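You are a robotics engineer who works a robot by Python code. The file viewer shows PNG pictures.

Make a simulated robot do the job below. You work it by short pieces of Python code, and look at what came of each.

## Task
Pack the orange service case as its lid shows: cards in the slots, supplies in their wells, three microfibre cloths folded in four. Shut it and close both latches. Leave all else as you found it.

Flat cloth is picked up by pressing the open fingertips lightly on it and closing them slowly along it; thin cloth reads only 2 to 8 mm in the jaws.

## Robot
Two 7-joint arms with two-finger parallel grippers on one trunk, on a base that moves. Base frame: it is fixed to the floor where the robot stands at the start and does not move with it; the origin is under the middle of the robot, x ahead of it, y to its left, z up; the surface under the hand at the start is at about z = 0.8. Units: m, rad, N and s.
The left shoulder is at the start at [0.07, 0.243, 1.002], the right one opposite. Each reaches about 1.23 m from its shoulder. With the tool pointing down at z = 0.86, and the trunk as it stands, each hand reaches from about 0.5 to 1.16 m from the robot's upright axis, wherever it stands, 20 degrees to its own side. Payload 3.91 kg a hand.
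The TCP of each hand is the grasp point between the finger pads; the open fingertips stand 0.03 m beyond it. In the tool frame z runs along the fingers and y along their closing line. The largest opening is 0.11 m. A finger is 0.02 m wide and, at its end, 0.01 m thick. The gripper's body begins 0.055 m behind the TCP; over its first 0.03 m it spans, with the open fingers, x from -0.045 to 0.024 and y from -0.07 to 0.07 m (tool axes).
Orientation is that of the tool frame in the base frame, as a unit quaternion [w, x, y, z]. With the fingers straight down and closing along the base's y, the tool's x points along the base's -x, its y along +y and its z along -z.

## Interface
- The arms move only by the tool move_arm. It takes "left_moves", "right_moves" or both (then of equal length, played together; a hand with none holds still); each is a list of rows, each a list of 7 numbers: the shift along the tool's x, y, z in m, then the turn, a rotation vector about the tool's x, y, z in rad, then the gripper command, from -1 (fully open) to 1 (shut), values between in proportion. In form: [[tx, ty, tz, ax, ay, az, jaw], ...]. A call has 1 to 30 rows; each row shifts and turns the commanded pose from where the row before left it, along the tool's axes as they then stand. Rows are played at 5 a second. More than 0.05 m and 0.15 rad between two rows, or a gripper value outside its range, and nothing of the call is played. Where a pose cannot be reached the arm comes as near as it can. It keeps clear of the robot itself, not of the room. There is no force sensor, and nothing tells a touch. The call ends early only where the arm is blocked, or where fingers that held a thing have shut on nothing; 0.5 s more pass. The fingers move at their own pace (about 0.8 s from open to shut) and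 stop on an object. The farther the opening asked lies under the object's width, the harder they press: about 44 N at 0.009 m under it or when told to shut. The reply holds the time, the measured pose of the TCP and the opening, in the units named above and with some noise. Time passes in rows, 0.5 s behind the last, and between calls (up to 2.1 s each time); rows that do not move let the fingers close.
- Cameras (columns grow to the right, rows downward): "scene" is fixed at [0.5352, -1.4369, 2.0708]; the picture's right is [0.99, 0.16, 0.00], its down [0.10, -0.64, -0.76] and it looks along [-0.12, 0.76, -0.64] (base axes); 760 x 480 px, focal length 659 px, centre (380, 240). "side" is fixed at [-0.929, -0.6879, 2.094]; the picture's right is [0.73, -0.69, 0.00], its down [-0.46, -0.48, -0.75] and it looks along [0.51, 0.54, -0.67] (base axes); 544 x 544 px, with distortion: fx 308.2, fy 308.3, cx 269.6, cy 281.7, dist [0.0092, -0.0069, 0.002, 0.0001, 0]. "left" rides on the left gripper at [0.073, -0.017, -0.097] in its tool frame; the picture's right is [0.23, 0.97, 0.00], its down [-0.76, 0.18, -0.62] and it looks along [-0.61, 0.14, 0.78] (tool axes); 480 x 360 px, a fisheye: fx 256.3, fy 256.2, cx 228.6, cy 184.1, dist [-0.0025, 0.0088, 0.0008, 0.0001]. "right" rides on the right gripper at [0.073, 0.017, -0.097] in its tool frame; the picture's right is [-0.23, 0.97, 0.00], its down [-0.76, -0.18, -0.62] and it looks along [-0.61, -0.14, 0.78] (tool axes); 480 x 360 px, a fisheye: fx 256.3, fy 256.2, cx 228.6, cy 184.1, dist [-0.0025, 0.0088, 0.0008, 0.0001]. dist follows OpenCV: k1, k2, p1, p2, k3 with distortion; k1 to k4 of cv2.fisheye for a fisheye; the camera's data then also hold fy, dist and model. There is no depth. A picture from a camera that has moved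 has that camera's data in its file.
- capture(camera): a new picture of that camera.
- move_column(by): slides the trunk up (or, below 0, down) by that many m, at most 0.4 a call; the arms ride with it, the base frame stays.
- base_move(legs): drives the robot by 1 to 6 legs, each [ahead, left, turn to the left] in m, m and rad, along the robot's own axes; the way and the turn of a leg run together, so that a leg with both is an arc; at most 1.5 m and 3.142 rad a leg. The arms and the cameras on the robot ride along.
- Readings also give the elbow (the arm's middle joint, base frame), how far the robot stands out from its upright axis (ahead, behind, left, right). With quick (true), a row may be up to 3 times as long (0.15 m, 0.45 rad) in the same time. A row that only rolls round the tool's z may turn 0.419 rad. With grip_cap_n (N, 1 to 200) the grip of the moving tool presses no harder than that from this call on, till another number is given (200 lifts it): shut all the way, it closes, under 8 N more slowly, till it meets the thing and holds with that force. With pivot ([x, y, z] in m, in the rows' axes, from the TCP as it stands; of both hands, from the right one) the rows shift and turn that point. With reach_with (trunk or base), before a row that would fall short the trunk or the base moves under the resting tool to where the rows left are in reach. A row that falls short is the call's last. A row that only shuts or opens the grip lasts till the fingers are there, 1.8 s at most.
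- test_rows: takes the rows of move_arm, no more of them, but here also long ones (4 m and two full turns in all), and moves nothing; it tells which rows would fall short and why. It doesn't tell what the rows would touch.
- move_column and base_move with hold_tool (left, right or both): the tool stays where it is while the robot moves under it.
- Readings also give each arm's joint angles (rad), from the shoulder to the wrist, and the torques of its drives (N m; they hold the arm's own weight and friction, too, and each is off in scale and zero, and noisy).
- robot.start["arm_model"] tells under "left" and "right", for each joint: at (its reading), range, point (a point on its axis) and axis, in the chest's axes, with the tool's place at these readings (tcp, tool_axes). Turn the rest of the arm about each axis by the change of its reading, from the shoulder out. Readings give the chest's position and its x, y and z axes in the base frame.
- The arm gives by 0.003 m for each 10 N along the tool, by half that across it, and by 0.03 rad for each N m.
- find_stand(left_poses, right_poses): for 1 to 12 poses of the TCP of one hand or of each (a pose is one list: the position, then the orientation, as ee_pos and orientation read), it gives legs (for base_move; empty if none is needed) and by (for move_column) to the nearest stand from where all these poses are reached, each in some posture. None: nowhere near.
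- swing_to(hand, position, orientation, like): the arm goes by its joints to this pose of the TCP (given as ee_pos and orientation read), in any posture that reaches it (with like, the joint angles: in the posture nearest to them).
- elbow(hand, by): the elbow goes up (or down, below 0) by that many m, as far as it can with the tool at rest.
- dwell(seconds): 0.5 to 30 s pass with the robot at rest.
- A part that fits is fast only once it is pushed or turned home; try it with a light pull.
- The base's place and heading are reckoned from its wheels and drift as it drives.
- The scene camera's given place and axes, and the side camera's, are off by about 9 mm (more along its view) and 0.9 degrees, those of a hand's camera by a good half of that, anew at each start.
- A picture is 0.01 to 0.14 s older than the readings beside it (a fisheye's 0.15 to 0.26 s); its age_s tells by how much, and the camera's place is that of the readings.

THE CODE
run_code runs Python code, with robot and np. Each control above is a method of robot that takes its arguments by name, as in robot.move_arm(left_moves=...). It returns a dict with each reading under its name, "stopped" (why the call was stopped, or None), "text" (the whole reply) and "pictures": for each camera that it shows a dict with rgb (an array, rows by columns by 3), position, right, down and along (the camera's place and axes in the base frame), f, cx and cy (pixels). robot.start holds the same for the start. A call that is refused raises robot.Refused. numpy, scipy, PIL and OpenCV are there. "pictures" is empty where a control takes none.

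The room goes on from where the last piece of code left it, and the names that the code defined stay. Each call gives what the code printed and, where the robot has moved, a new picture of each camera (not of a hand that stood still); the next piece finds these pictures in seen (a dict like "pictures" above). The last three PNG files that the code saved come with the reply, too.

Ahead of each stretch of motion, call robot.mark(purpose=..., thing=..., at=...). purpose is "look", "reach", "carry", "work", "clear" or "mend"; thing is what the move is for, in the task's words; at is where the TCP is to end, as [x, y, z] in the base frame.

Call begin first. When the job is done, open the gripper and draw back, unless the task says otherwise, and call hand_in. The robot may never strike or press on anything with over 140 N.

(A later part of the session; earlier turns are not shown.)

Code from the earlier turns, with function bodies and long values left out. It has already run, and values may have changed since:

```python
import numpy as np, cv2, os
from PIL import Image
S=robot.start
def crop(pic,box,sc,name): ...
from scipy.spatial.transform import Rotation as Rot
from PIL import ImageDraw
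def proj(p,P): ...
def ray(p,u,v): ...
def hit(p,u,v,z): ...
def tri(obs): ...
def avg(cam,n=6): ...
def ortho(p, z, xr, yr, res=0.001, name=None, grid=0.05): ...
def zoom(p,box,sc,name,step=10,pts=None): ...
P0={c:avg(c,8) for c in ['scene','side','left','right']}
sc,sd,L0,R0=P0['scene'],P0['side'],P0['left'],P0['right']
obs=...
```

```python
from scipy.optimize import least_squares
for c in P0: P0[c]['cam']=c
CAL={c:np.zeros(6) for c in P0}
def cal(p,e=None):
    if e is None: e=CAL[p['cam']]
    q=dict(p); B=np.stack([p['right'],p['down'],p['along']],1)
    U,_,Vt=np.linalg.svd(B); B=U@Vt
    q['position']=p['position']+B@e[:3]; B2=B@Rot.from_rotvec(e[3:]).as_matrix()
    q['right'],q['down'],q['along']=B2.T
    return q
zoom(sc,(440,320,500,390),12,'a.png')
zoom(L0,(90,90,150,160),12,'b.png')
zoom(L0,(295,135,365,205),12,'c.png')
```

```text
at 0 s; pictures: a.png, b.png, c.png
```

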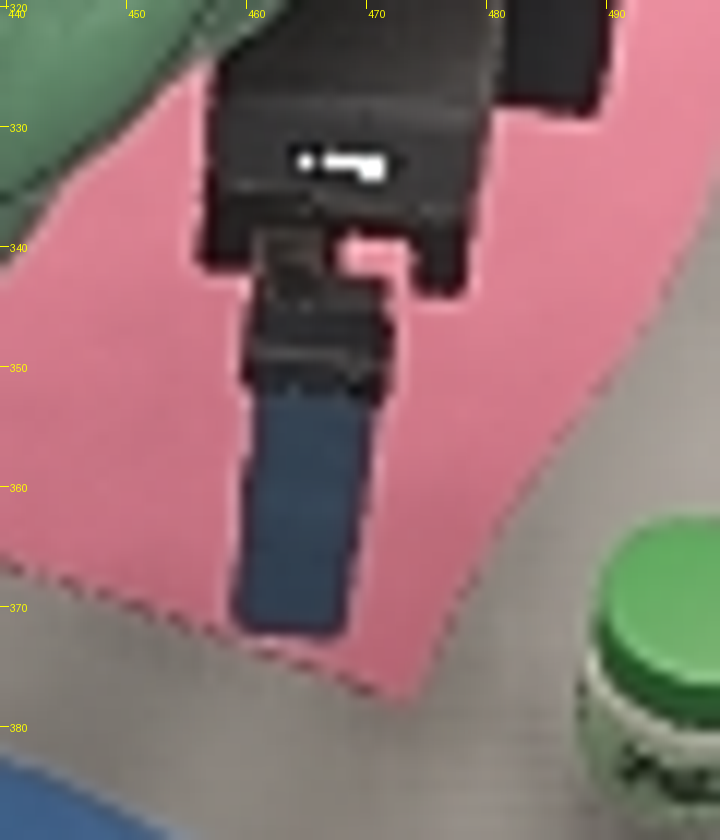

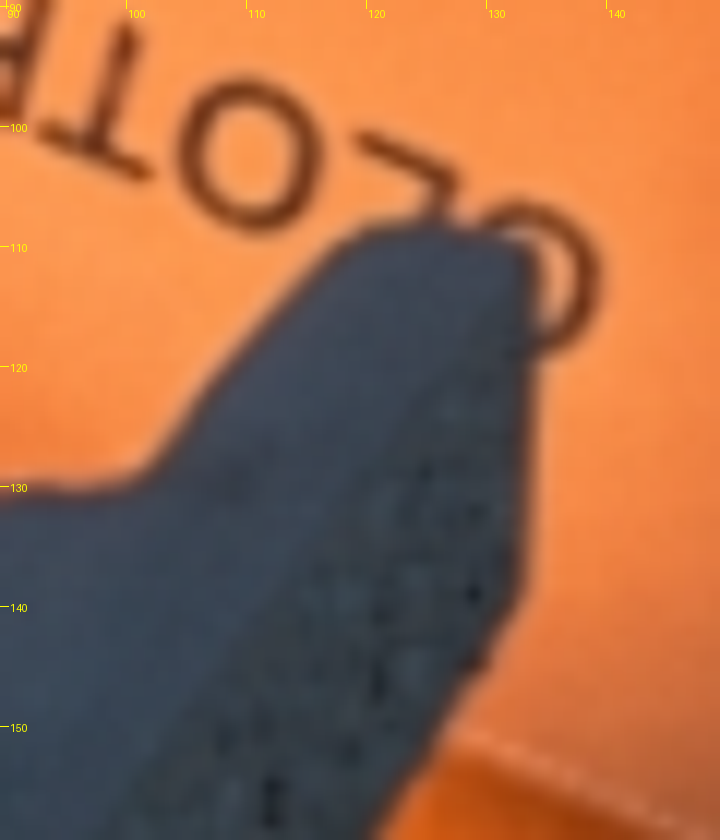

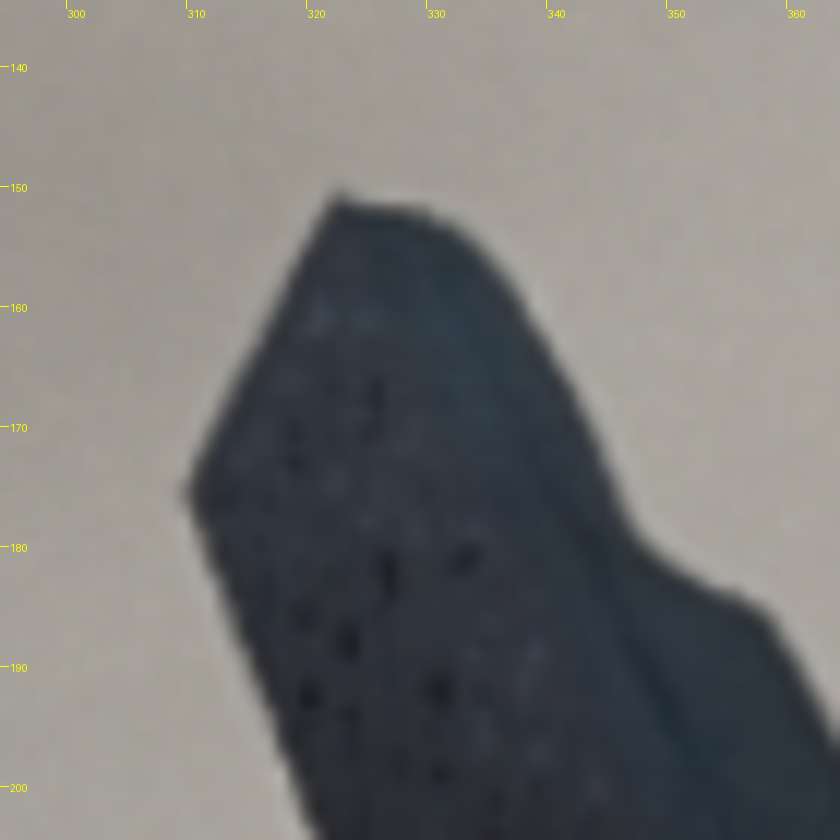

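```python
def Rq(q): return Rot.from_quat([q[1],q[2],q[3],q[0]]).as_matrix()
def qR(R):
    q=Rot.from_matrix(R).as_quat(); return [q[3],q[0],q[1],q[2]]
def tool(r,h): return np.array(r[h+'_ee_pos']),Rq(r[h+'_orientation'])
def tp(r,h,v):
    p,R=tool(r,h); return p+R@np.array(v)
zoom(R0,(100,135,165,200),12,'a.png')
zoom(R0,(310,95,375,160),12,'b.png')
known=[(L0,134,109.5,tp(S,'left',[.01,-.055,.03]),1.5),(L0,133.3,139,tp(S,'left',[-.01,-.055,.03]),1.5),
(L0,322.3,150.5,tp(S,'left',[.01,.055,.03]),1.5),(L0,310,175.5,tp(S,'left',[-.01,.055,.03]),1.5),
(R0,138,150,tp(S,'right',[.01,-.055,.03]),1.5),(R0,150,174,tp(S,'right',[-.01,-.055,.03]),1.5),
(R0,326.5,111,tp(S,'right',[.01,.055,.03]),1.5),(R0,327,140,tp(S,'right',[-.01,.055,.03]),1.5),
(sc,463.2,372.4,tp(S,'right',[0,-.062,.03]),.8),(sc,594.7,232.2,tp(S,'left',[0,-.062,.03]),.8),
(sd,387.8,231.3,tp(S,'left',[0,.059,.03]),.8),(sd,404.3,239,tp(S,'left',[0,-.059,.03]),.8),
(sd,432,292,tp(S,'right',[0,.059,.03]),.8),(sd,454.6,304,tp(S,'right',[0,-.059,.03]),.8)]
for p,u,v,P,s in known: print(p['cam'],proj(p,P)-[u,v])
obs['pinkFR'].append((sc,473.3,378.7))
groups={'table':['blueFR','blueFL','yelFR','yelFL','pinkFL','pinkFR'],'rim':['caseFLtop','caseBLtop','caseFRtop'],'lid':['lidL','lidR']}
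def BA(obs,known,groups,verbose=True,extra=None):
    cams=list(CAL); names=list(obs)
    x0=np.concatenate([np.concatenate([CAL[c] for c in cams])]+[tri([(cal(o[0]),o[1],o[2]) for o in obs[n]])[0] for n in names])
    def res(x,det=False):
        E={c:x[6*i:6*i+6] for i,c in enumerate(cams)}; Pt={n:x[24+3*i:27+3*i] for i,n in enumerate(names)}
        r=[];cache={}
        def C(p):
            if id(p) not in cache: cache[id(p)]=cal(p,E[p['cam']])
            return cache[id(p)]
        for c in cams:
            s=(0.006,0.010) if c in('scene','side') else (0.003,0.006)
            r+=list(E[c][:3]/s[0]/np.array([1,1,1.6]))+list(E[c][3:]/s[1])
        for n in names:
            rr=[proj(C(o[0]),Pt[n])-[o[1],o[2]] for o in obs[n]]
            if det: print(n,Pt[n],[(o[0]['cam'],)+tuple(np.round(a,1).tolist()) for o,a in zip(obs[n],rr)])
            r+=list(np.concatenate(rr)/0.7)
        for p,u,v,P,s in known:
            rr=proj(C(p),P)-[u,v]
            if det: print('known',p['cam'],rr.round(1))
            r+=list(rr/s)
        for g,ns in groups.items():
            z=np.array([Pt[n][2] for n in ns]); r+=list((z-z.mean())/0.0007)
        if extra: r+=list(extra(Pt))
        return np.array(r) if not det else (E,Pt)
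    s=least_squares(res,x0,loss='soft_l1',x_scale=0.01)
    E={c:s.x[6*i:6*i+6] for i,c in enumerate(cams)}; Pt={n:s.x[24+3*i:27+3*i] for i,n in enumerate(names)}
    if verbose: res(s.x,True)
    print(E,s.cost)
    CAL.update(E); return Pt
Pt=BA(obs,known,groups)
```

```text
left [2.7844 5.2176]
left [2.1325 6.0677]
left [-1.0617  2.4322]
left [-1.3653  2.8981]
right [-0.724   3.2473]
right [-0.1743  4.6799]
right [-4.7445  4.3061]
right [-4.0295  5.5475]
scene [-1.6489 12.8617]
scene [-2.8679 15.4091]
side [-0.0988  1.8136]
side [-0.5008  1.2898]
side [0.504  1.2305]
side [-0.4394  0.5416]
solder_top [0.9752 0.0095 0.8424] [('scene', -0.5, 0.1), ('left', 0.0, 0.3), ('side', 0.2, 0.8)]
flux_top [0.8941 0.0286 0.8672] [('scene', 0.2, -0.0), ('left', 0.0, -0.1), ('side', 0.1, -0.1)]
paste_top [ 0.649  -0.4635  0.8455] [('scene', -0.4, 0.3), ('right', 0.2, 0.1), ('side', 0.3, 0.2)]
caseFLtop [ 0.8224 -0.0189  0.8475] [('scene', -0.3, 0.1), ('left', -0.0, 0.1), ('side', 0.1, -0.5)]
caseBLtop [ 1.0101 -0.0726  0.8474] [('scene', -0.4, -0.0), ('left', -0.1, 0.2)]
blueFR [ 0.6936 -0.1727  0.7998] [('scene', 0.1, -0.2), ('right', -0.0, -0.0), ('side', 0.0, 0.2)]
blueFL [0.7919 0.0563 0.7998] [('scene', 0.4, 0.2), ('left', 0.1, -0.1), ('side', -0.3, 0.0)]
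yelFR [0.8156 0.1246 0.7997] [('scene', -0.0, -0.3), ('left', -0.1, -0.0), ('side', 0.2, -0.3)]
yelFL [0.8928 0.3616 0.7998] [('scene', 0.1, -0.2), ('left', 0.0, -0.0), ('side', 0.2, 0.2)]
pinkFL [ 0.6801 -0.2235  0.7999] [('scene', 0.3, 0.1), ('right', -0.0, -0.1), ('side', -0.2, 0.1)]
pinkFR [ 0.5986 -0.4604  0.7998] [('right', -0.1, -0.1), ('side', -0.1, -0.1), ('scene', 0.5, -0.3)]
caseFRbot [ 0.7072 -0.4192  0.8   ] [('scene', -0.1, -0.0), ('right', 0.0, 0.1), ('side', -0.3, 0.4)]
caseFRtop [ 0.707  -0.4195  0.8477] [('scene', -0.1, 1.0), ('right', 0.2, -0.0)]
lidL [ 1.0659 -0.0873  1.0396] [('scene', 0.1, 0.2), ('side', -0.6, 0.3)]
lidR [ 0.9566 -0.4871  1.0394] [('scene', -0.1, -0.0), ('side', 0.4, -0.9)]
known left [ 0.8 -0.4]
known left [-0.   1.2]
known left [ 0.  -1.1]
known left [-0.7 -0.1]
known right [-0.2 -1.3]
known right [0.4 0.8]
known right [-0.8 -0.4]
known right [-0.3  1.5]
known scene [ 0.5 -0.7]
known scene [-0.  -0.1]
known side [0.2 0.2]
known side [-0.3 -0.2]
known side [ 0.4 -0. ]
known side [-0.7 -0.6]
{'scene': array([ 0.0016,  0.0046,  0.0185, -0.0185, -0.0016,  0.0078]), 'side': array([-0.0003, -0.0006,  0.0022, -0.007 ,  0.0008, -0.0046]), 'left': array([ 0.0005,  0.0015,  0.0029, -0.0044,  0.0003, -0.0067]), 'right': array([-0.0014,  0.002 ,  0.0028, -0.0017,  0.0009, -0.0028])} 13.690026475549104
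at 0 s; pictures: a.png, b.png
```

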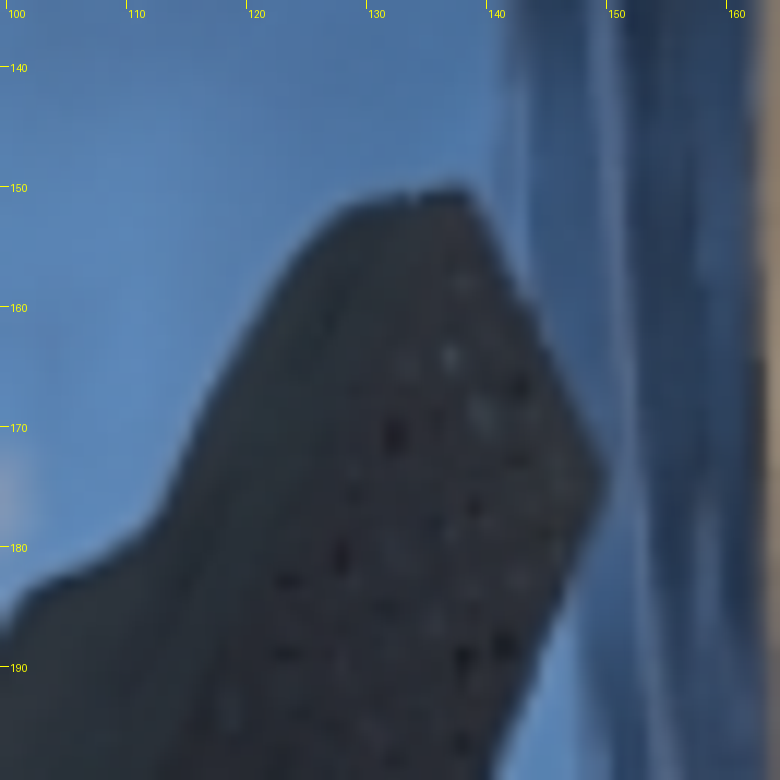

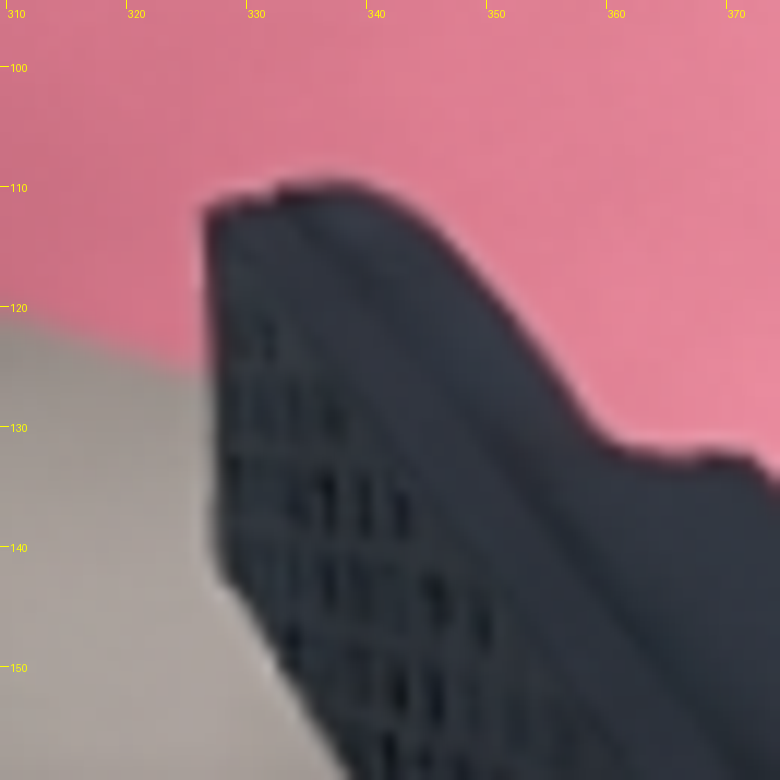

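```python
CA=np.radians(-16.03); CO=np.array([0.7647,-0.2192,0])
def Rz(a): return Rot.from_rotvec([0,0,a]).as_matrix()
def c2b(P): return np.asarray(P,float)@Rz(CA).T+CO
def b2c(P): return (np.asarray(P,float)-CO)@Rz(CA)
def orthoc(p,z,ur,vr,res=0.0005,name=None,grid=0.02,pts=None,T=None):
    T=T or c2b
    p=cal(p)
    xs=np.arange(ur[1],ur[0],-res); ys=np.arange(vr[1],vr[0],-res)
    X,Y=np.meshgrid(xs,ys,indexing='ij')
    uv=proj(p,T(np.stack([X,Y,np.full_like(X,z)],-1))).astype(np.float32)
    im=cv2.remap(p['rgb'],uv[...,0],uv[...,1],cv2.INTER_CUBIC)
    if name:
        I=Image.fromarray(im); d=ImageDraw.Draw(I,'RGBA')
        for x in np.arange(np.ceil(ur[0]/grid)*grid,ur[1],grid):
            r=(ur[1]-x)/res; d.line([(0,r),(I.width,r)],fill=(0,255,255,60)); d.text((2,r),'%.3f'%x,fill=(255,255,0,255))
        for y in np.arange(np.ceil(vr[0]/grid)*grid,vr[1],grid):
            c=(vr[1]-y)/res; d.line([(c,0),(c,I.height)],fill=(0,255,255,60)); d.text((c+2,2),'%.3f'%y,fill=(255,255,0,255))
        if pts is not None:
            for P in pts:
                r=(ur[1]-P[0])/res;c=(vr[1]-P[1])/res; d.ellipse([c-3,r-3,c+3,r+3],fill=(255,0,255,255))
        I.save(name)
    return im
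for k in Pt: print(k,b2c(Pt[k]))
orthoc(sc,0.825,(-0.08,0.24),(-0.26,0.26),0.0005,'a.png')
orthoc(L0,0.80,(-0.05,0.3),(0.0,0.5),0.0005,'b.png')
orthoc(sd,0.80,(-0.4,0.4),(-0.35,0.7),0.001,'c.png',grid=0.05)
```

```text
solder_top [0.1392 0.278  0.8424]
flux_top [0.0559 0.2739 0.8672]
paste_top [-0.0438 -0.2667  0.8455]
caseFLtop [0.0002 0.2085 0.8475]
caseBLtop [0.1954 0.2087 0.8474]
blueFR [-0.0812  0.0251  0.7998]
blueFL [-0.0499  0.2723  0.7998]
yelFR [-0.046   0.3445  0.7997]
yelFL [-0.0372  0.5936  0.7998]
pinkFL [-0.0801 -0.0274  0.7999]
pinkFR [-0.0931 -0.2777  0.7998]
caseFRbot [-0.     -0.2081  0.8   ]
caseFRtop [-0.0001 -0.2084  0.8477]
lidL [0.2531 0.2099 1.0396]
lidR [ 0.2584 -0.2045  1.0394]
at 0 s; pictures: a.png, b.png, c.png
```

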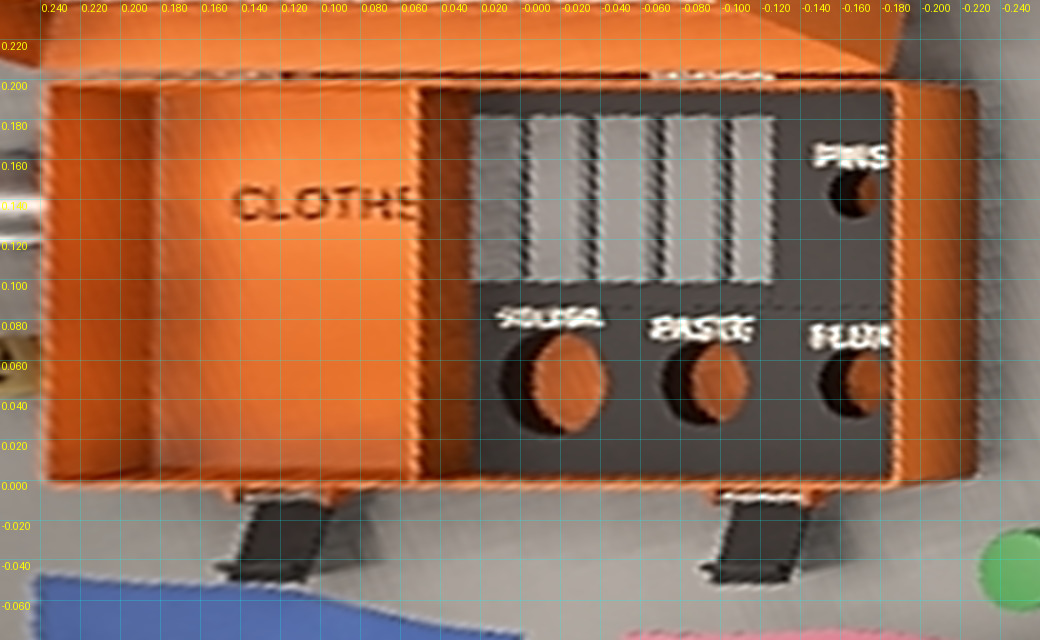

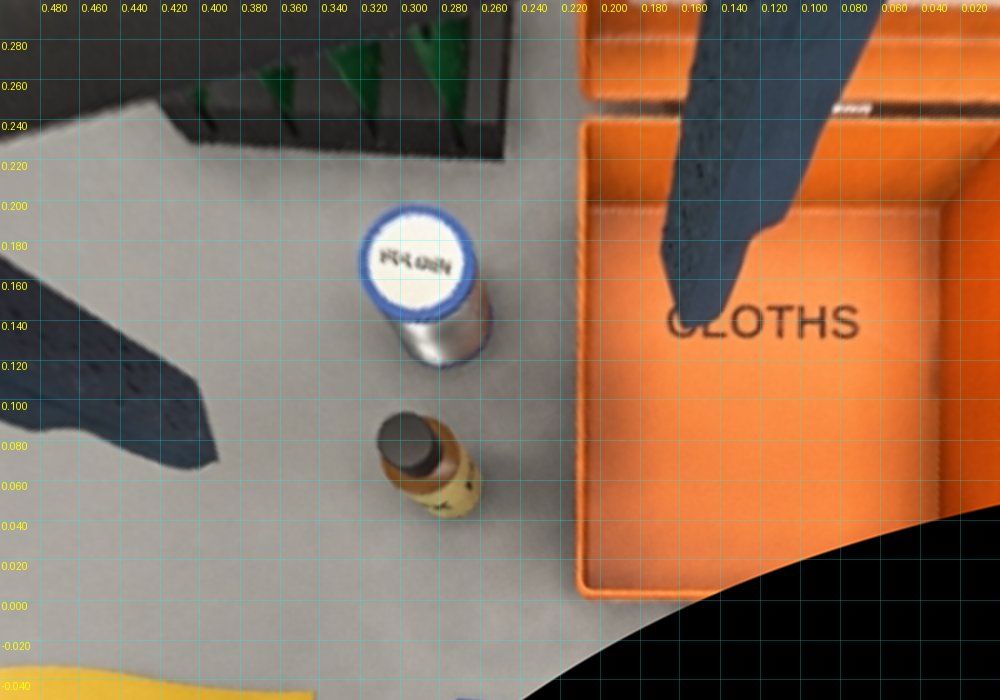

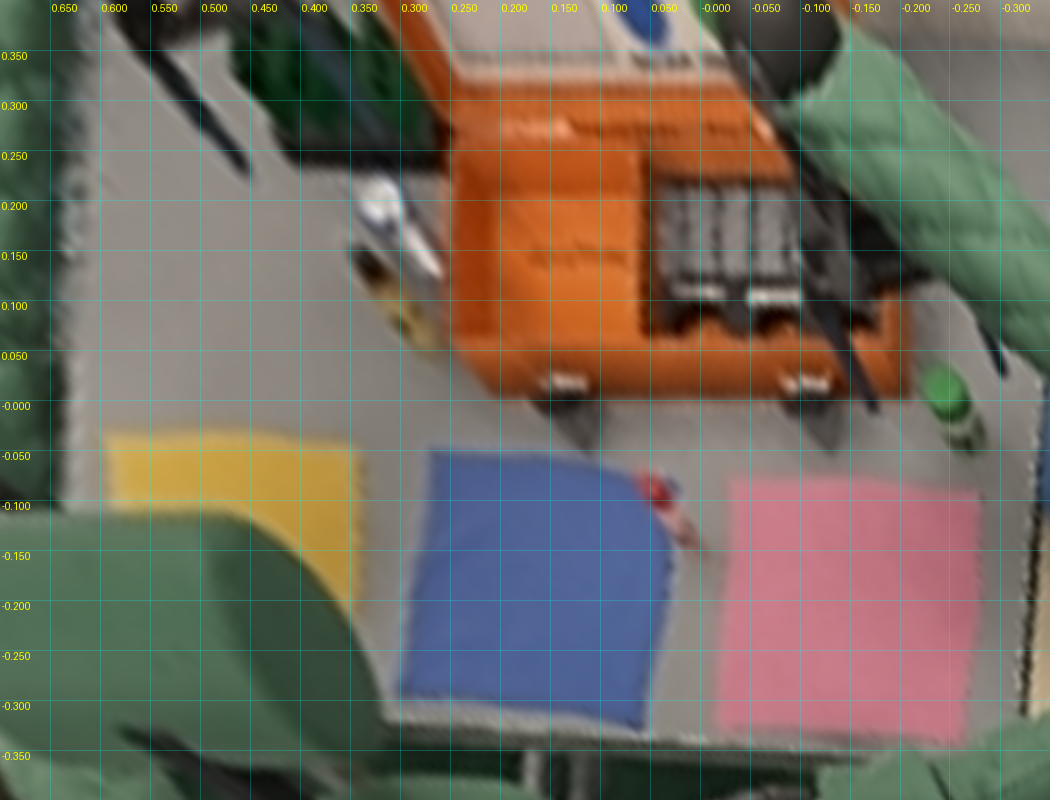

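```python
from scipy.spatial.transform import Slerp, RotationSpline
from scipy.interpolate import PchipInterpolator, CubicSpline
R00=np.diag([-1.,1,-1]); D=np.radians
def Ry(a): return Rot.from_rotvec([0,a,0]).as_matrix()
def Rx(a): return Rot.from_rotvec([a,0,0]).as_matrix()
def ori(yaw,tilt=0,roll=0): return Rz(D(yaw))@Rx(D(roll))@Ry(-D(tilt))@R00
def J(w): return float(np.clip(1-2*w/0.11,-1,1))
CMD={h:[*tool(S,h),-1.0] for h in('left','right')}
LAST=S
def poses(h,wps,v=0.2,w=0.6,n=None,start=None,ease=True):
    """wps: list of (pos,R or None,jaw or None); smooth path through them -> list of (p,R,jaw)"""
    p0,R0_,j0=start or CMD[h]
    Ps=[np.array(p0)];Rs=[R0_];Js=[j0]
    for wp in wps:
        wp=list(wp)+[None]*(3-len(wp))
        Ps.append(np.array(wp[0],float) if wp[0] is not None else Ps[-1]);Rs.append(wp[1] if wp[1] is not None else Rs[-1]);Js.append(wp[2] if wp[2] is not None else Js[-1])
    RR=Rot.from_matrix(np.array(Rs))
    T=[0]
    for i in range(1,len(Ps)):
        T.append(T[-1]+max(np.linalg.norm(Ps[i]-Ps[i-1])/v,(RR[i-1].inv()*RR[i]).magnitude()/w,0.02))
    T=np.array(T)
    fp=PchipInterpolator(T,np.array(Ps)); fr=Slerp(T,RR)
    N=n or max(1,int(np.ceil(T[-1]*5*(1.15 if ease else 1))))
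    while True:
        s=np.arange(1,N+1)/N
        if ease and N>=4:
            k=np.arange(N)+.5; m=min(2.0,N/3); vel=np.minimum(1,np.minimum(k/m,(N-k)/m)+.15); s=np.cumsum(vel)/vel.sum()
        t=np.clip(s*T[-1],0,T[-1]); pp=fp(t); rr=fr(t)
        dp=np.linalg.norm(np.diff(np.vstack([Ps[0],pp]),axis=0),axis=1).max()
        ra=Rot.concatenate([RR[0],rr]); dr=(ra[:-1].inv()*ra[1:]).magnitude().max()
        if dp<0.0495 and dr<0.148: break
        N+=1
    return [(pp[i],rr[i].as_matrix(),float(np.interp(t[i],T,Js))) for i in range(N)]
def torows(h,ps,start=None):
    p,R,_=start or CMD[h]; rows=[]
    for q,Q,j in ps:
        rows.append([*(R.T@(q-p)),*Rot.from_matrix(R.T@Q).as_rotvec(),j]); p,R=q,Q
    return [[float(a) for a in r] for r in rows]
def show(r):
    s='t=%.1f stopped=%s'%(r['time_s'],r['stopped'])
    for h in('left','right'):
        p,R=tool(r,h); s+='\n %s p=%s case=%s err=%s rot=%s w=%.4f'%(h,p,b2c(p),((p-CMD[h][0])*1000).round(1),np.degrees(Rot.from_matrix(CMD[h][1].T@R).as_rotvec()).round(2),r[h+'_grip_width'])
    print(s)
def play(left=None,right=None,quiet=False,**kw):
    global LAST
    d={h:list(x) for h,x in(('left',left),('right',right)) if x}
    N=max(len(x) for x in d.values())
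    for h in d: d[h]+= [d[h][-1]]*(N-len(d[h]))
    nch=int(np.ceil(N/30)); cuts=np.linspace(0,N,nch+1).round().astype(int)
    for a,b in zip(cuts[:-1],cuts[1:]):
        r=robot.move_arm(**{h+'_moves':torows(h,d[h][a:b]) for h in d},**kw); LAST=r
        for h in d: CMD[h]=list(d[h][b-1])
        if r['stopped']:
            print('STOPPED',r['text']); break
    if not quiet: show(r)
    return r
def test(left=None,right=None):
    d={h:list(x) for h,x in(('left',left),('right',right)) if x}
    N=max(len(x) for x in d.values())
    for h in d:
        d[h]+= [d[h][-1]]*(N-len(d[h]))
        if N>30: d[h]=[d[h][i] for i in np.linspace(0,N-1,30).round().astype(int)]
    r=robot.test_rows(**{h+'_moves':torows(h,d[h]) for h in d}); print(r['text']); return r
def hold(h,n=1,jaw=None,start=None):
    p,R,j=start or CMD[h]; return [(p,R,j if jaw is None else jaw)]*n
def snap(cam,n=4):
    p=avg(cam,n); p['cam']=cam; return p
# arm model
AM=S['arm_model']
def fk(h,q,cp,cR):
    m=AM[h]; R=np.eye(3); t=np.zeros(3); pts=[]
    for i in range(7):
        a=np.array(m['axis'][i]); a/=np.linalg.norm(a); c=np.array(m['point'][i]); pts.append(R@c+t)
        Q=Rot.from_rotvec(a*(q[i]-m['at'][i])).as_matrix(); t=R@(c-Q@c)+t; R=R@Q
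    p=R@np.array(m['tcp'])+t; Rt=R@np.array(m['tool_axes']).T
    return cp+cR@p,cR@Rt,[cp+cR@x for x in pts]
cp=np.array(S['chest position']);cR=np.array(S['chest axes']).T
print(fk('left',S['left_joint angles'],cp,cR)); print(fk('right',S['right_joint angles'],cp,cR))
Rc=ori(-19.3,30)
test(left=poses('left',[(c2b([0.2,0.37,0.96]),Rc,J(0.024)),(c2b([0.26,0.386,0.93]),),(c2b([0.26,0.386,0.875]),),(c2b([0.26,0.386,0.93]),),(c2b([0.12,0.2,0.96]),ori(-16,30)),(c2b([0.12,-0.1,0.95]),),(c2b([0.125,-0.1,0.875]),)]))
```

```text
(array([ 0.8679, -0.0003,  0.9889]), array([[-1.    ,  0.0011,  0.0095],
       [ 0.0011,  1.    , -0.0009],
       [-0.0095, -0.0009, -1.    ]]), [array([0.07  , 0.1558, 1.002 ]), array([0.07  , 0.2425, 1.002 ]), array([0.2248, 0.2885, 0.9864]), array([0.5969, 0.3651, 0.9672]), array([0.7052, 0.2594, 1.0303]), array([ 0.866 , -0.0001,  1.1789]), array([ 0.8666, -0.0001,  1.1239])])
(array([ 0.5625, -0.4677,  0.9502]), array([[-1.    ,  0.0053,  0.008 ],
       [ 0.0054,  1.    , -0.0022],
       [-0.008 , -0.0021, -1.0001]]), [array([ 0.07  , -0.1559,  1.0021]), array([ 0.07  , -0.2425,  1.0021]), array([ 0.1038, -0.3989,  0.9744]), array([ 0.216 , -0.7588,  0.9246]), array([ 0.3434, -0.684 ,  0.9957]), array([ 0.5611, -0.4672,  1.1403]), array([ 0.5614, -0.4673,  1.0853])])
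every row is in reach
at 0 s; pictures: scene, side
```

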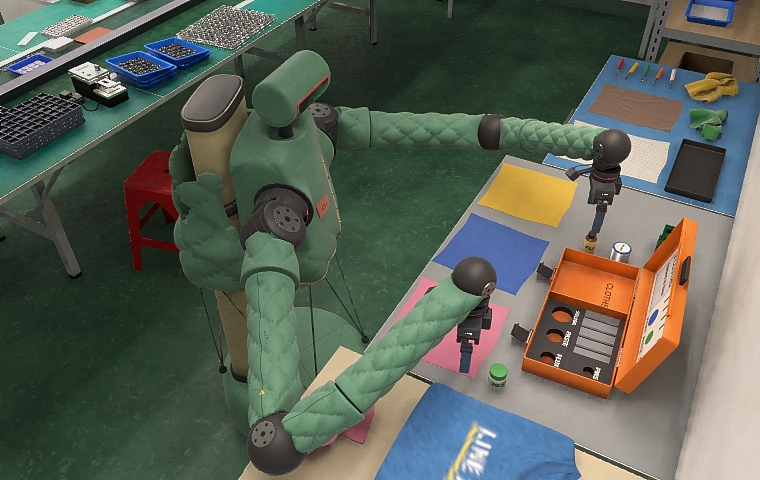

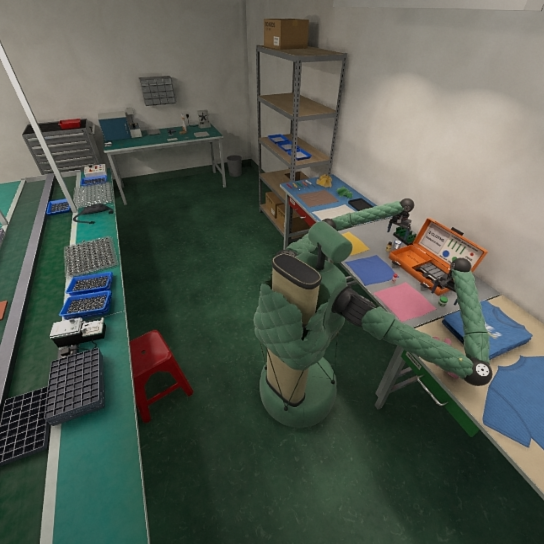

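```python
def handcam(h,p,R):
    b=P0[h]; p0,R0_=tool(S,h); q=dict(b); M=R@R0_.T
    q['position']=p+M@(b['position']-p0)
    for k in('right','down','along'): q[k]=M@b[k]
    return cal(q)
txt=c2b([[0.289,0.02,1.006],[0.289,-0.18,1.006],[0.25,-0.1,0.87],[0.265,0.33,0.86],[0.14,-0.05,0.825]])
for pc,yaw,t in [([0.08,0.27,1.02],-25,38),([0.10,0.28,1.0],-19.3,35),([0.08,0.27,1.03],-19.3,35),([0.08,0.27,1.05],-19.3,35),([0.1,0.1,1.03],-16,35)]:
    print(pc,yaw,t,proj(handcam('left',c2b(pc),ori(yaw,t)),txt).round().tolist())
def lidT(P):
    P=np.asarray(P); s=P[...,0]; d=P[...,2]
    return c2b(np.stack([0.2+0.28*s+0.96*d,P[...,1],0.848+0.96*s-0.28*d],-1))
sd2=snap('side',40)
orthoc(sd2,0.042,(-0.02,0.22),(-0.22,0.22),0.0005,'a.png',grid=0.1,T=lidT)
```

```text
[0.08, 0.27, 1.02] -25 38 [[61.0, 181.0], [-12.0, 165.0], [26.0, 89.0], [285.0, 108.0], [21.0, 23.0]]
[0.1, 0.28, 1.0] -19.3 35 [[24.0, 191.0], [-50.0, 170.0], [-8.0, 89.0], [264.0, 119.0], [-10.0, 16.0]]
[0.08, 0.27, 1.03] -19.3 35 [[42.0, 176.0], [-34.0, 158.0], [10.0, 81.0], [269.0, 110.0], [13.0, 11.0]]
[0.08, 0.27, 1.05] -19.3 35 [[46.0, 163.0], [-30.0, 148.0], [16.0, 71.0], [270.0, 99.0], [21.0, 2.0]]
[0.1, 0.1, 1.03] -16 35 [[137.0, 190.0], [9.0, 163.0], [79.0, 70.0], [366.0, 133.0], [111.0, -18.0]]
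at 0 s; pictures: a.png
```

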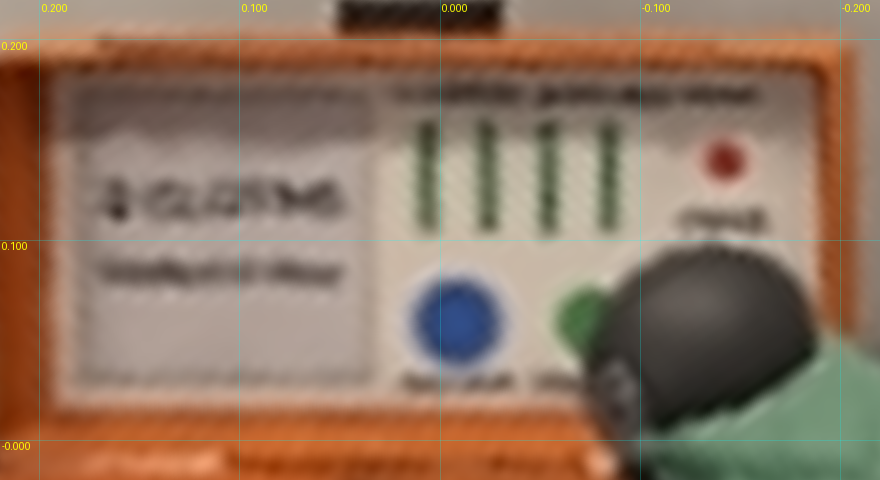

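```python
robot.mark(purpose='reach',thing='card in the rack',at=c2b([0.262,0.386,0.875]).tolist())
r=play(left=poses('left',[(c2b([0.195,0.36,0.955]),ori(-19.3,30),J(0.06))]))
L1=snap('left',6); sc1=snap('scene',6)
zoom(L1,(140,60,380,240),5,'a.png')
zoom(sc1,(560,170,710,290),8,'b.png')
```

```text
t=2.4 stopped=None
 left p=[1.0506 0.0741 0.9565] case=[0.1938 0.3608 0.9565] err=[-0.9  1.1  1.5] rot=[0.03 0.27 0.1 ] w=0.0601
 right p=[ 0.5711 -0.4703  0.9426] case=[-0.1167 -0.2948  0.9426] err=[0.  0.  0.3] rot=[-0.11  0.   -0.  ] w=0.1102
at 2 s; pictures: scene, left, side, a.png, b.png
```

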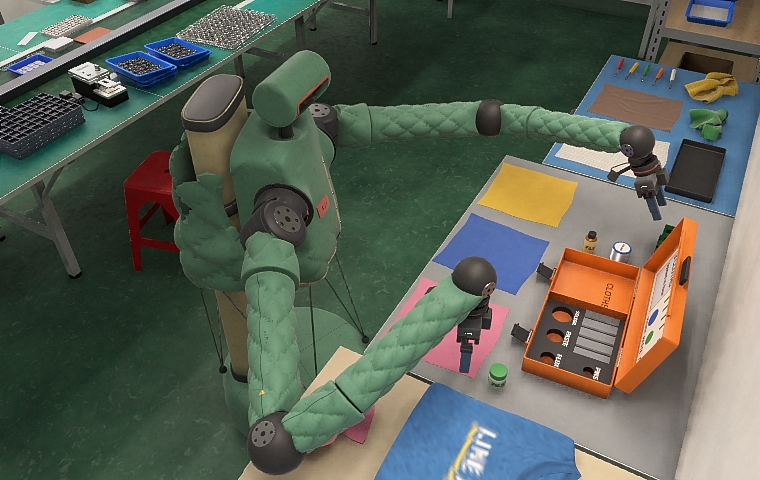

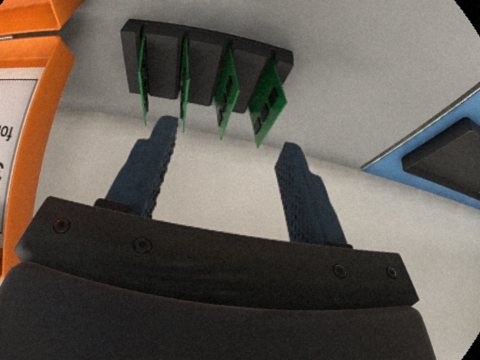

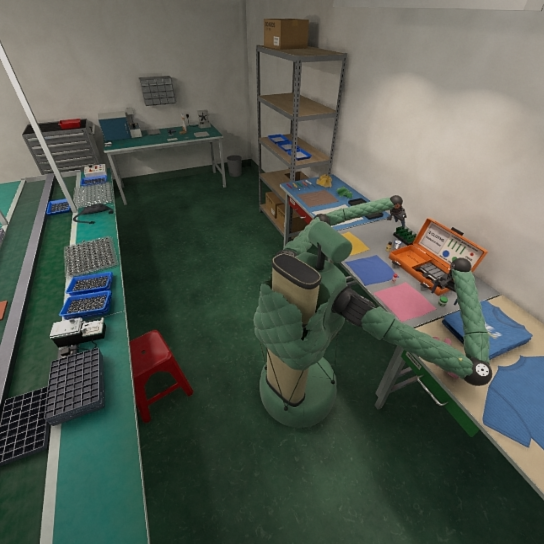

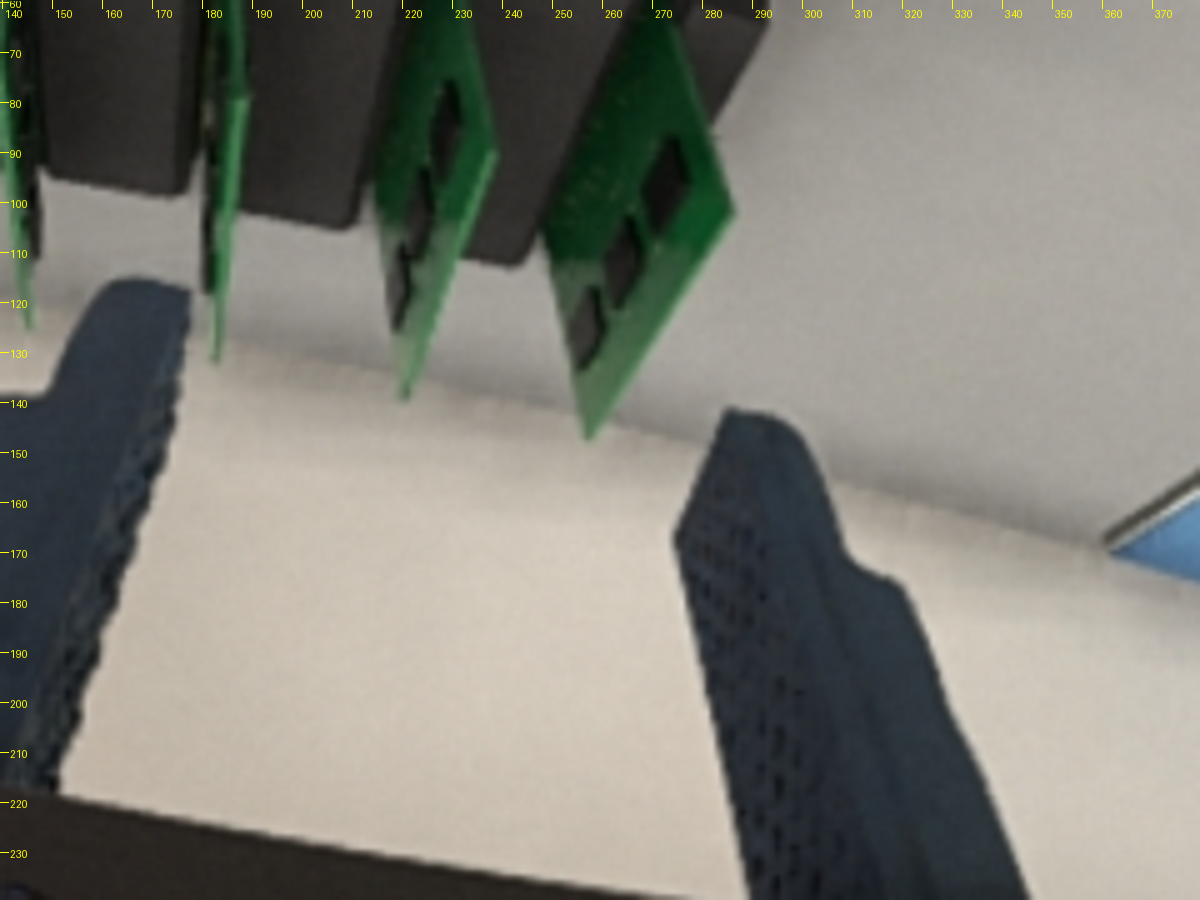

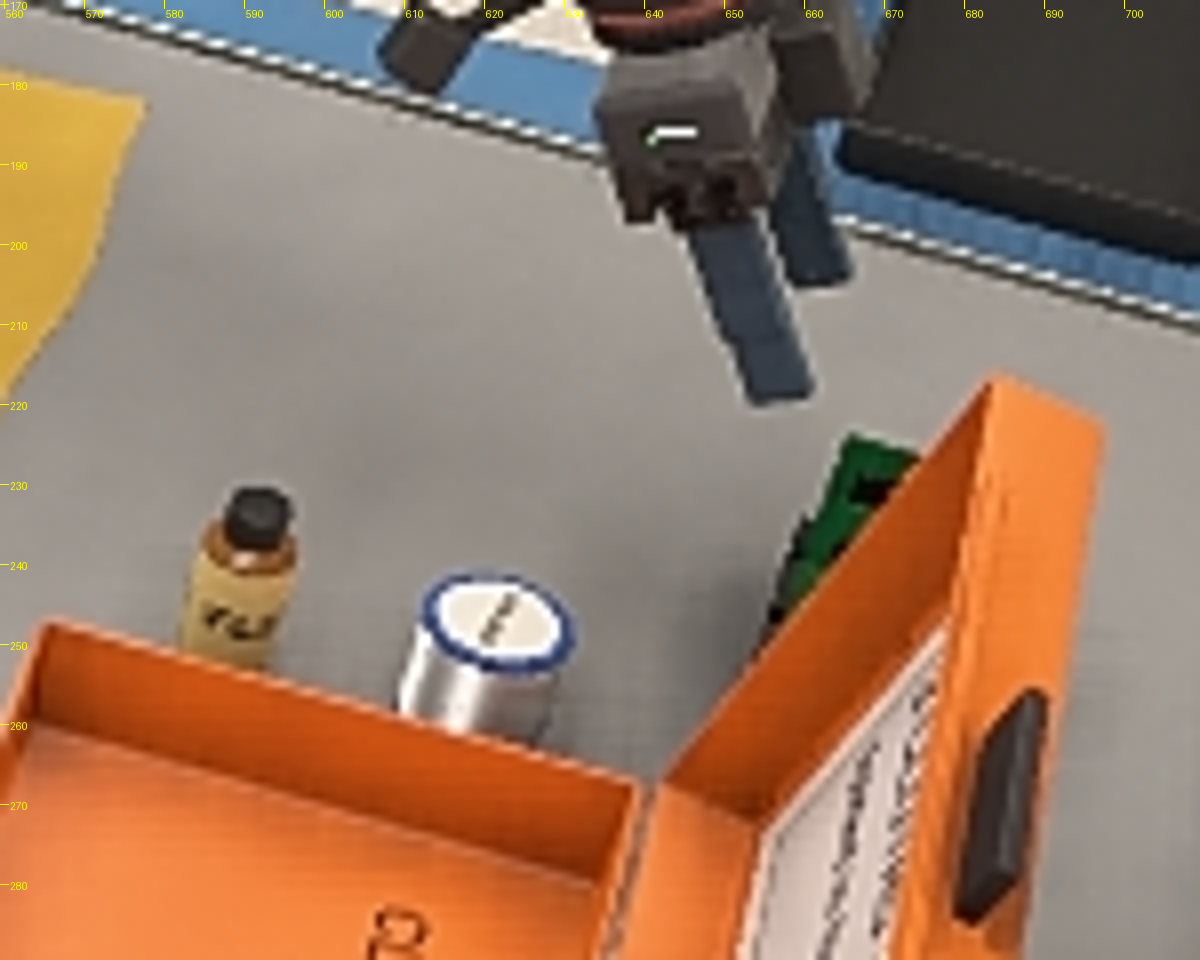

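```python
def bright(p,g=0.6):
    q=dict(p); q['rgb']=(255*(p['rgb']/255.)**g).astype(np.uint8); return q
L1=snap('left',12)
zoom(bright(L1),(110,10,210,135),9,'a.png')
zoom(bright(L1),(200,25,305,155),9,'b.png')
zoom(bright(L0),(150,175,280,245),9,'c.png')
```

```text
at 2 s; pictures: a.png, b.png, c.png
```

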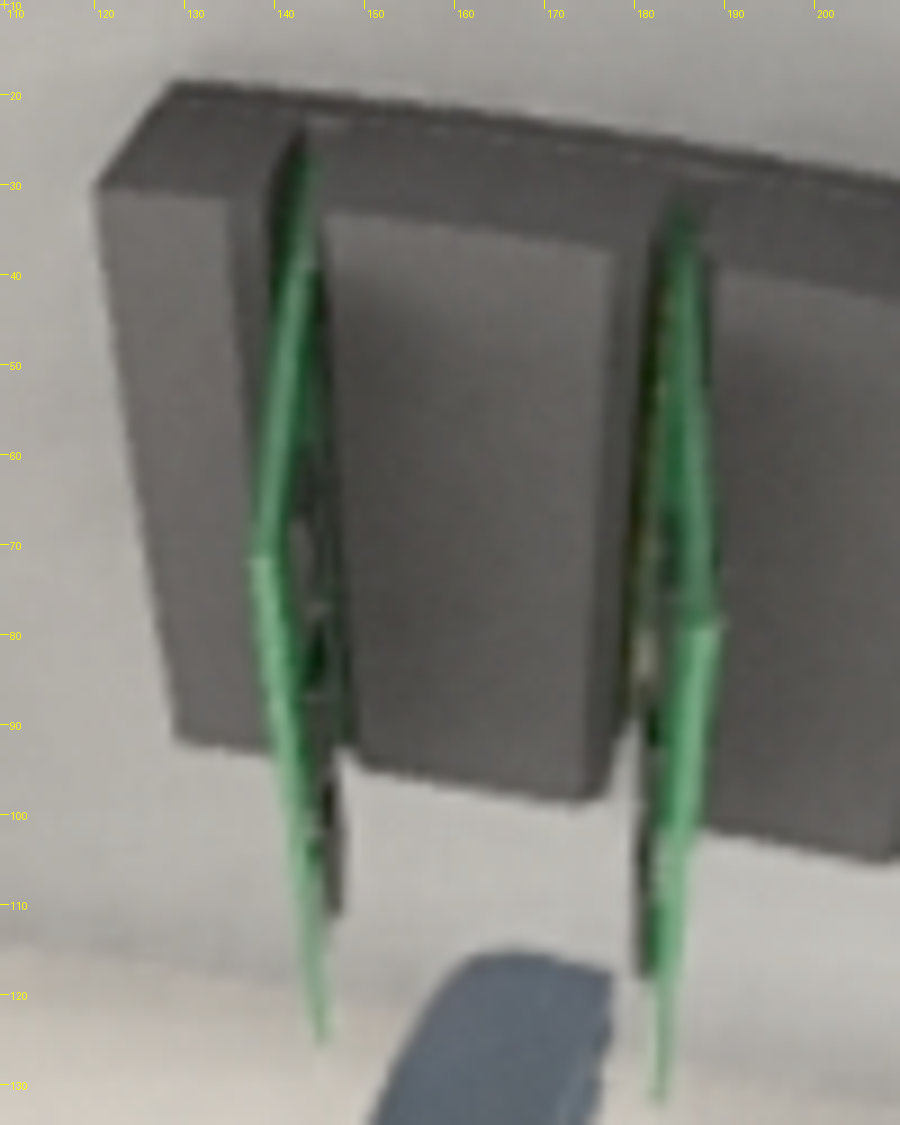

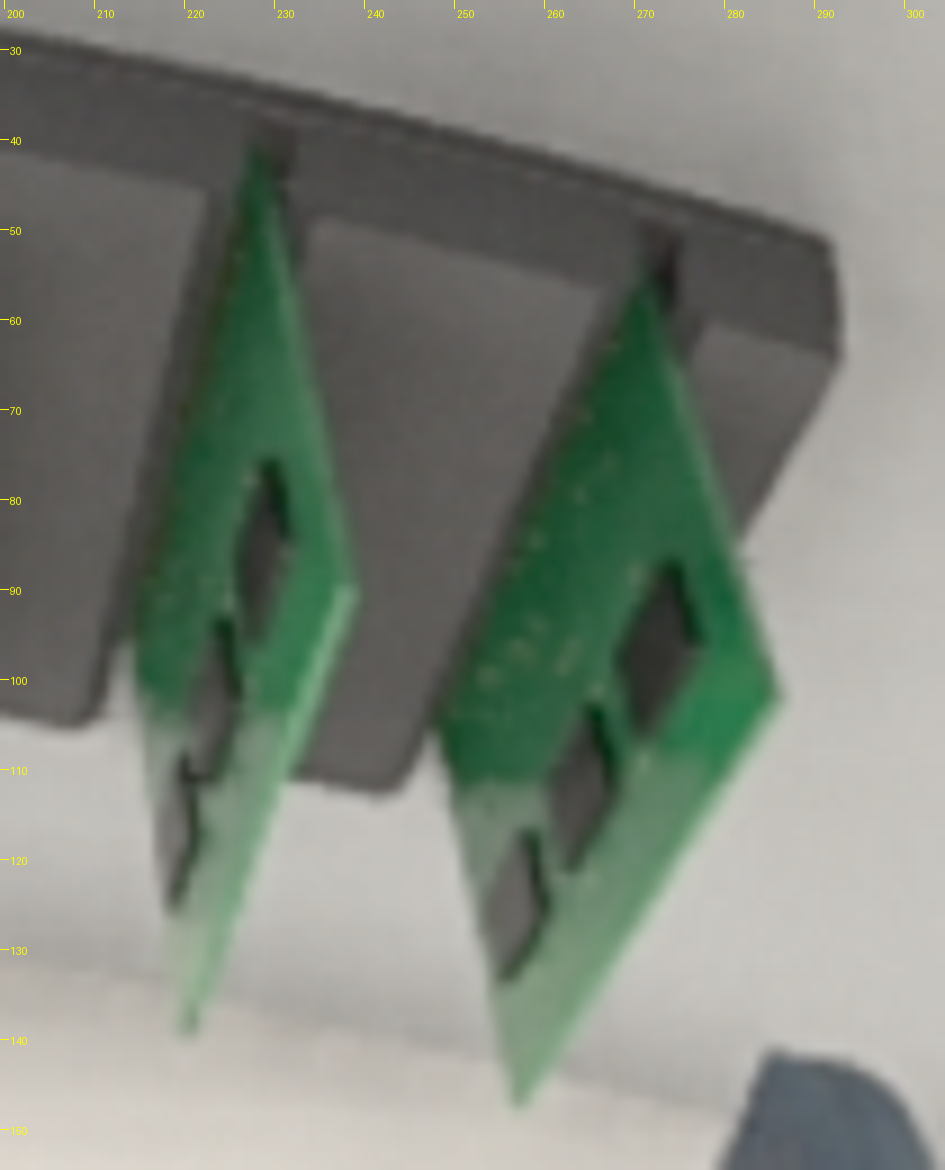

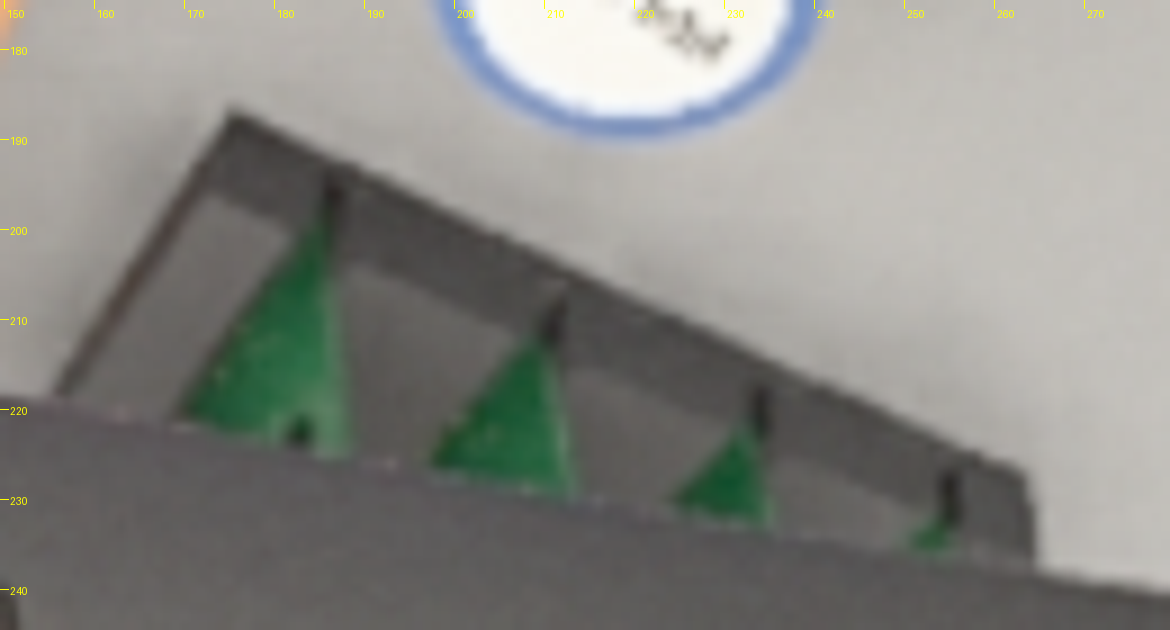

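```python
obs.update({
'rackFRbot':[(L0,175,186),(L1,128.6,18.2)],
'rackFLbot':[(L0,263.7,226.7),(L1,291.7,51.2)],
'rackFRtop':[(L0,172.3,195.3),(L1,120,30.1)],
'card4near':[(L1,285.8,102.2),(sc1,665.5,223.4)],
'tray':[(L1,402,155),(sc1,664,185)],
})
del obs['tray']
groups['table']+=['rackFRbot','rackFLbot']
known+=[(L1,177.6,117.5,tp(r,'left',[.01,-.03,.03]),1.5),(L1,284.6,141,tp(r,'left',[.01,.03,.03]),1.5),(L1,274,167,tp(r,'left',[-.01,.03,.03]),1.5),
(sc1,657.5,219.7,tp(r,'left',[0,-.037,.03]),.8)]
Pt=BA(obs,known,groups)
zt=Pt['card4near'][2]
for a,b in [((138.6,71.3),(145.1,125.5)),((188.1,79),(182.6,132.3)),((238,89.8),(220.4,139.6)),((285.8,102.2),(257,147.6))]:
    A=hit(cal(L1),*a,zt);B=hit(cal(L1),*b,zt); print(b2c(A),b2c(B),np.linalg.norm(A-B),np.degrees(np.arctan2((B-A)[1],(B-A)[0])))
for k in ['rackFRbot','rackFLbot','rackFRtop']: print(k,b2c(Pt[k]))
for uv in [(129,91.8),(293,64.3),(174,98.5),(241,113)]: print(b2c(hit(cal(L1),*uv,Pt['rackFRtop'][2])))
```

```text
solder_top [0.9766 0.0096 0.8428] [('scene', -0.2, 0.0), ('left', 0.1, 0.1), ('side', 0.4, 0.7)]
flux_top [0.8948 0.0286 0.867 ] [('scene', 0.3, -0.0), ('left', 0.0, -0.1), ('side', 0.1, -0.1)]
paste_top [ 0.6495 -0.4636  0.845 ] [('scene', -0.4, 0.3), ('right', 0.2, 0.1), ('side', 0.3, 0.2)]
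caseFLtop [ 0.8231 -0.019   0.8477] [('scene', -0.2, 0.0), ('left', -0.0, 0.0), ('side', 0.2, -0.5)]
caseBLtop [ 1.0118 -0.0728  0.8478] [('scene', -0.0, -0.0), ('left', -0.0, 0.0)]
blueFR [ 0.6944 -0.1717  0.7986] [('scene', 0.1, -0.2), ('right', -0.1, -0.1), ('side', -0.1, 0.2)]
blueFL [0.793  0.0564 0.7986] [('scene', 0.5, 0.4), ('left', 0.1, -0.1), ('side', -0.2, 0.1)]
yelFR [0.8167 0.1252 0.7985] [('scene', 0.0, -0.2), ('left', -0.0, -0.0), ('side', 0.2, -0.2)]
yelFL [0.8944 0.3643 0.7985] [('scene', 0.2, -0.4), ('left', -0.1, -0.1), ('side', 0.1, 0.2)]
pinkFL [ 0.681  -0.2226  0.7986] [('scene', 0.4, 0.1), ('right', -0.0, -0.2), ('side', -0.3, 0.1)]
pinkFR [ 0.5992 -0.4605  0.7985] [('right', -0.1, -0.2), ('side', -0.1, 0.0), ('scene', 0.5, -0.1)]
caseFRbot [ 0.7078 -0.4192  0.7994] [('scene', -0.1, 0.0), ('right', 0.0, 0.1), ('side', -0.3, 0.4)]
caseFRtop [ 0.7071 -0.4196  0.8478] [('scene', -0.2, 0.8), ('right', 0.2, 0.1)]
lidL [ 1.0664 -0.087   1.0396] [('scene', 0.1, 0.2), ('side', -0.6, 0.2)]
lidR [ 0.957  -0.487   1.0394] [('scene', -0.1, -0.0), ('side', 0.4, -1.0)]
rackFRbot [ 1.0486 -0.0415  0.7984] [('left', 0.1, 0.3), ('left', -0.1, -0.1)]
rackFLbot [1.1022 0.1096 0.7984] [('left', 0.2, 0.5), ('left', -0.1, -0.2)]
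rackFRtop [ 1.0489 -0.0423  0.8181] [('left', -0.1, 0.2), ('left', 0.0, -0.2)]
card4near [1.1028 0.1031 0.8659] [('left', 0.0, 0.1), ('scene', -0.1, 0.1)]
known left [1.3 0.1]
known left [0.5 1.4]
known left [-0.1 -0.7]
known left [-0.9 -0. ]
known right [-0.2 -1.4]
known right [0.4 0.7]
known right [-0.8 -0.4]
known right [-0.3  1.5]
known scene [ 0.4 -0.9]
known scene [-0.2 -0.2]
known side [0.2 0.2]
known side [-0.3 -0.2]
known side [ 0.4 -0.1]
known side [-0.7 -0.7]
known left [ 1.  -0.4]
known left [-0.6 -1. ]
known left [-1.4  0.6]
known scene [-0.6 -0.2]
{'scene': array([-0.0001,  0.0044,  0.0184, -0.019 , -0.0004,  0.0067]), 'side': array([-0.0005, -0.0005,  0.0014, -0.0068,  0.0006, -0.0044]), 'left': array([ 0.0004, -0.0001,  0.0021, -0.015 , -0.0004, -0.0082]), 'right': array([-0.0013,  0.0019,  0.0029, -0.0023,  0.0002, -0.0032])} 16.982145554746204
[0.2287 0.2834 0.8659] [0.3093 0.2781 0.8659] 0.08073698209928735 -19.793575444933456
[0.2308 0.3236 0.8659] [0.3117 0.3186 0.8659] 0.08104380913714666 -19.5675699760224
[0.2335 0.3632 0.8659] [0.3137 0.3587 0.8659] 0.08029974877974706 -19.240669593721105
[0.2359 0.4031 0.8659] [0.3164 0.3986 0.8659] 0.08055199920439707 -19.207468554993405
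rackFRbot [0.2238 0.2492 0.7984]
rackFLbot [0.2336 0.4093 0.7984]
rackFRtop [0.2243 0.2485 0.8181]
[0.3159 0.2423 0.8181]
[0.2339 0.41   0.8181]
[0.3182 0.298  0.8181]
[0.3245 0.378  0.8181]
at 2 s; pictures: none, as the robot has not moved
```

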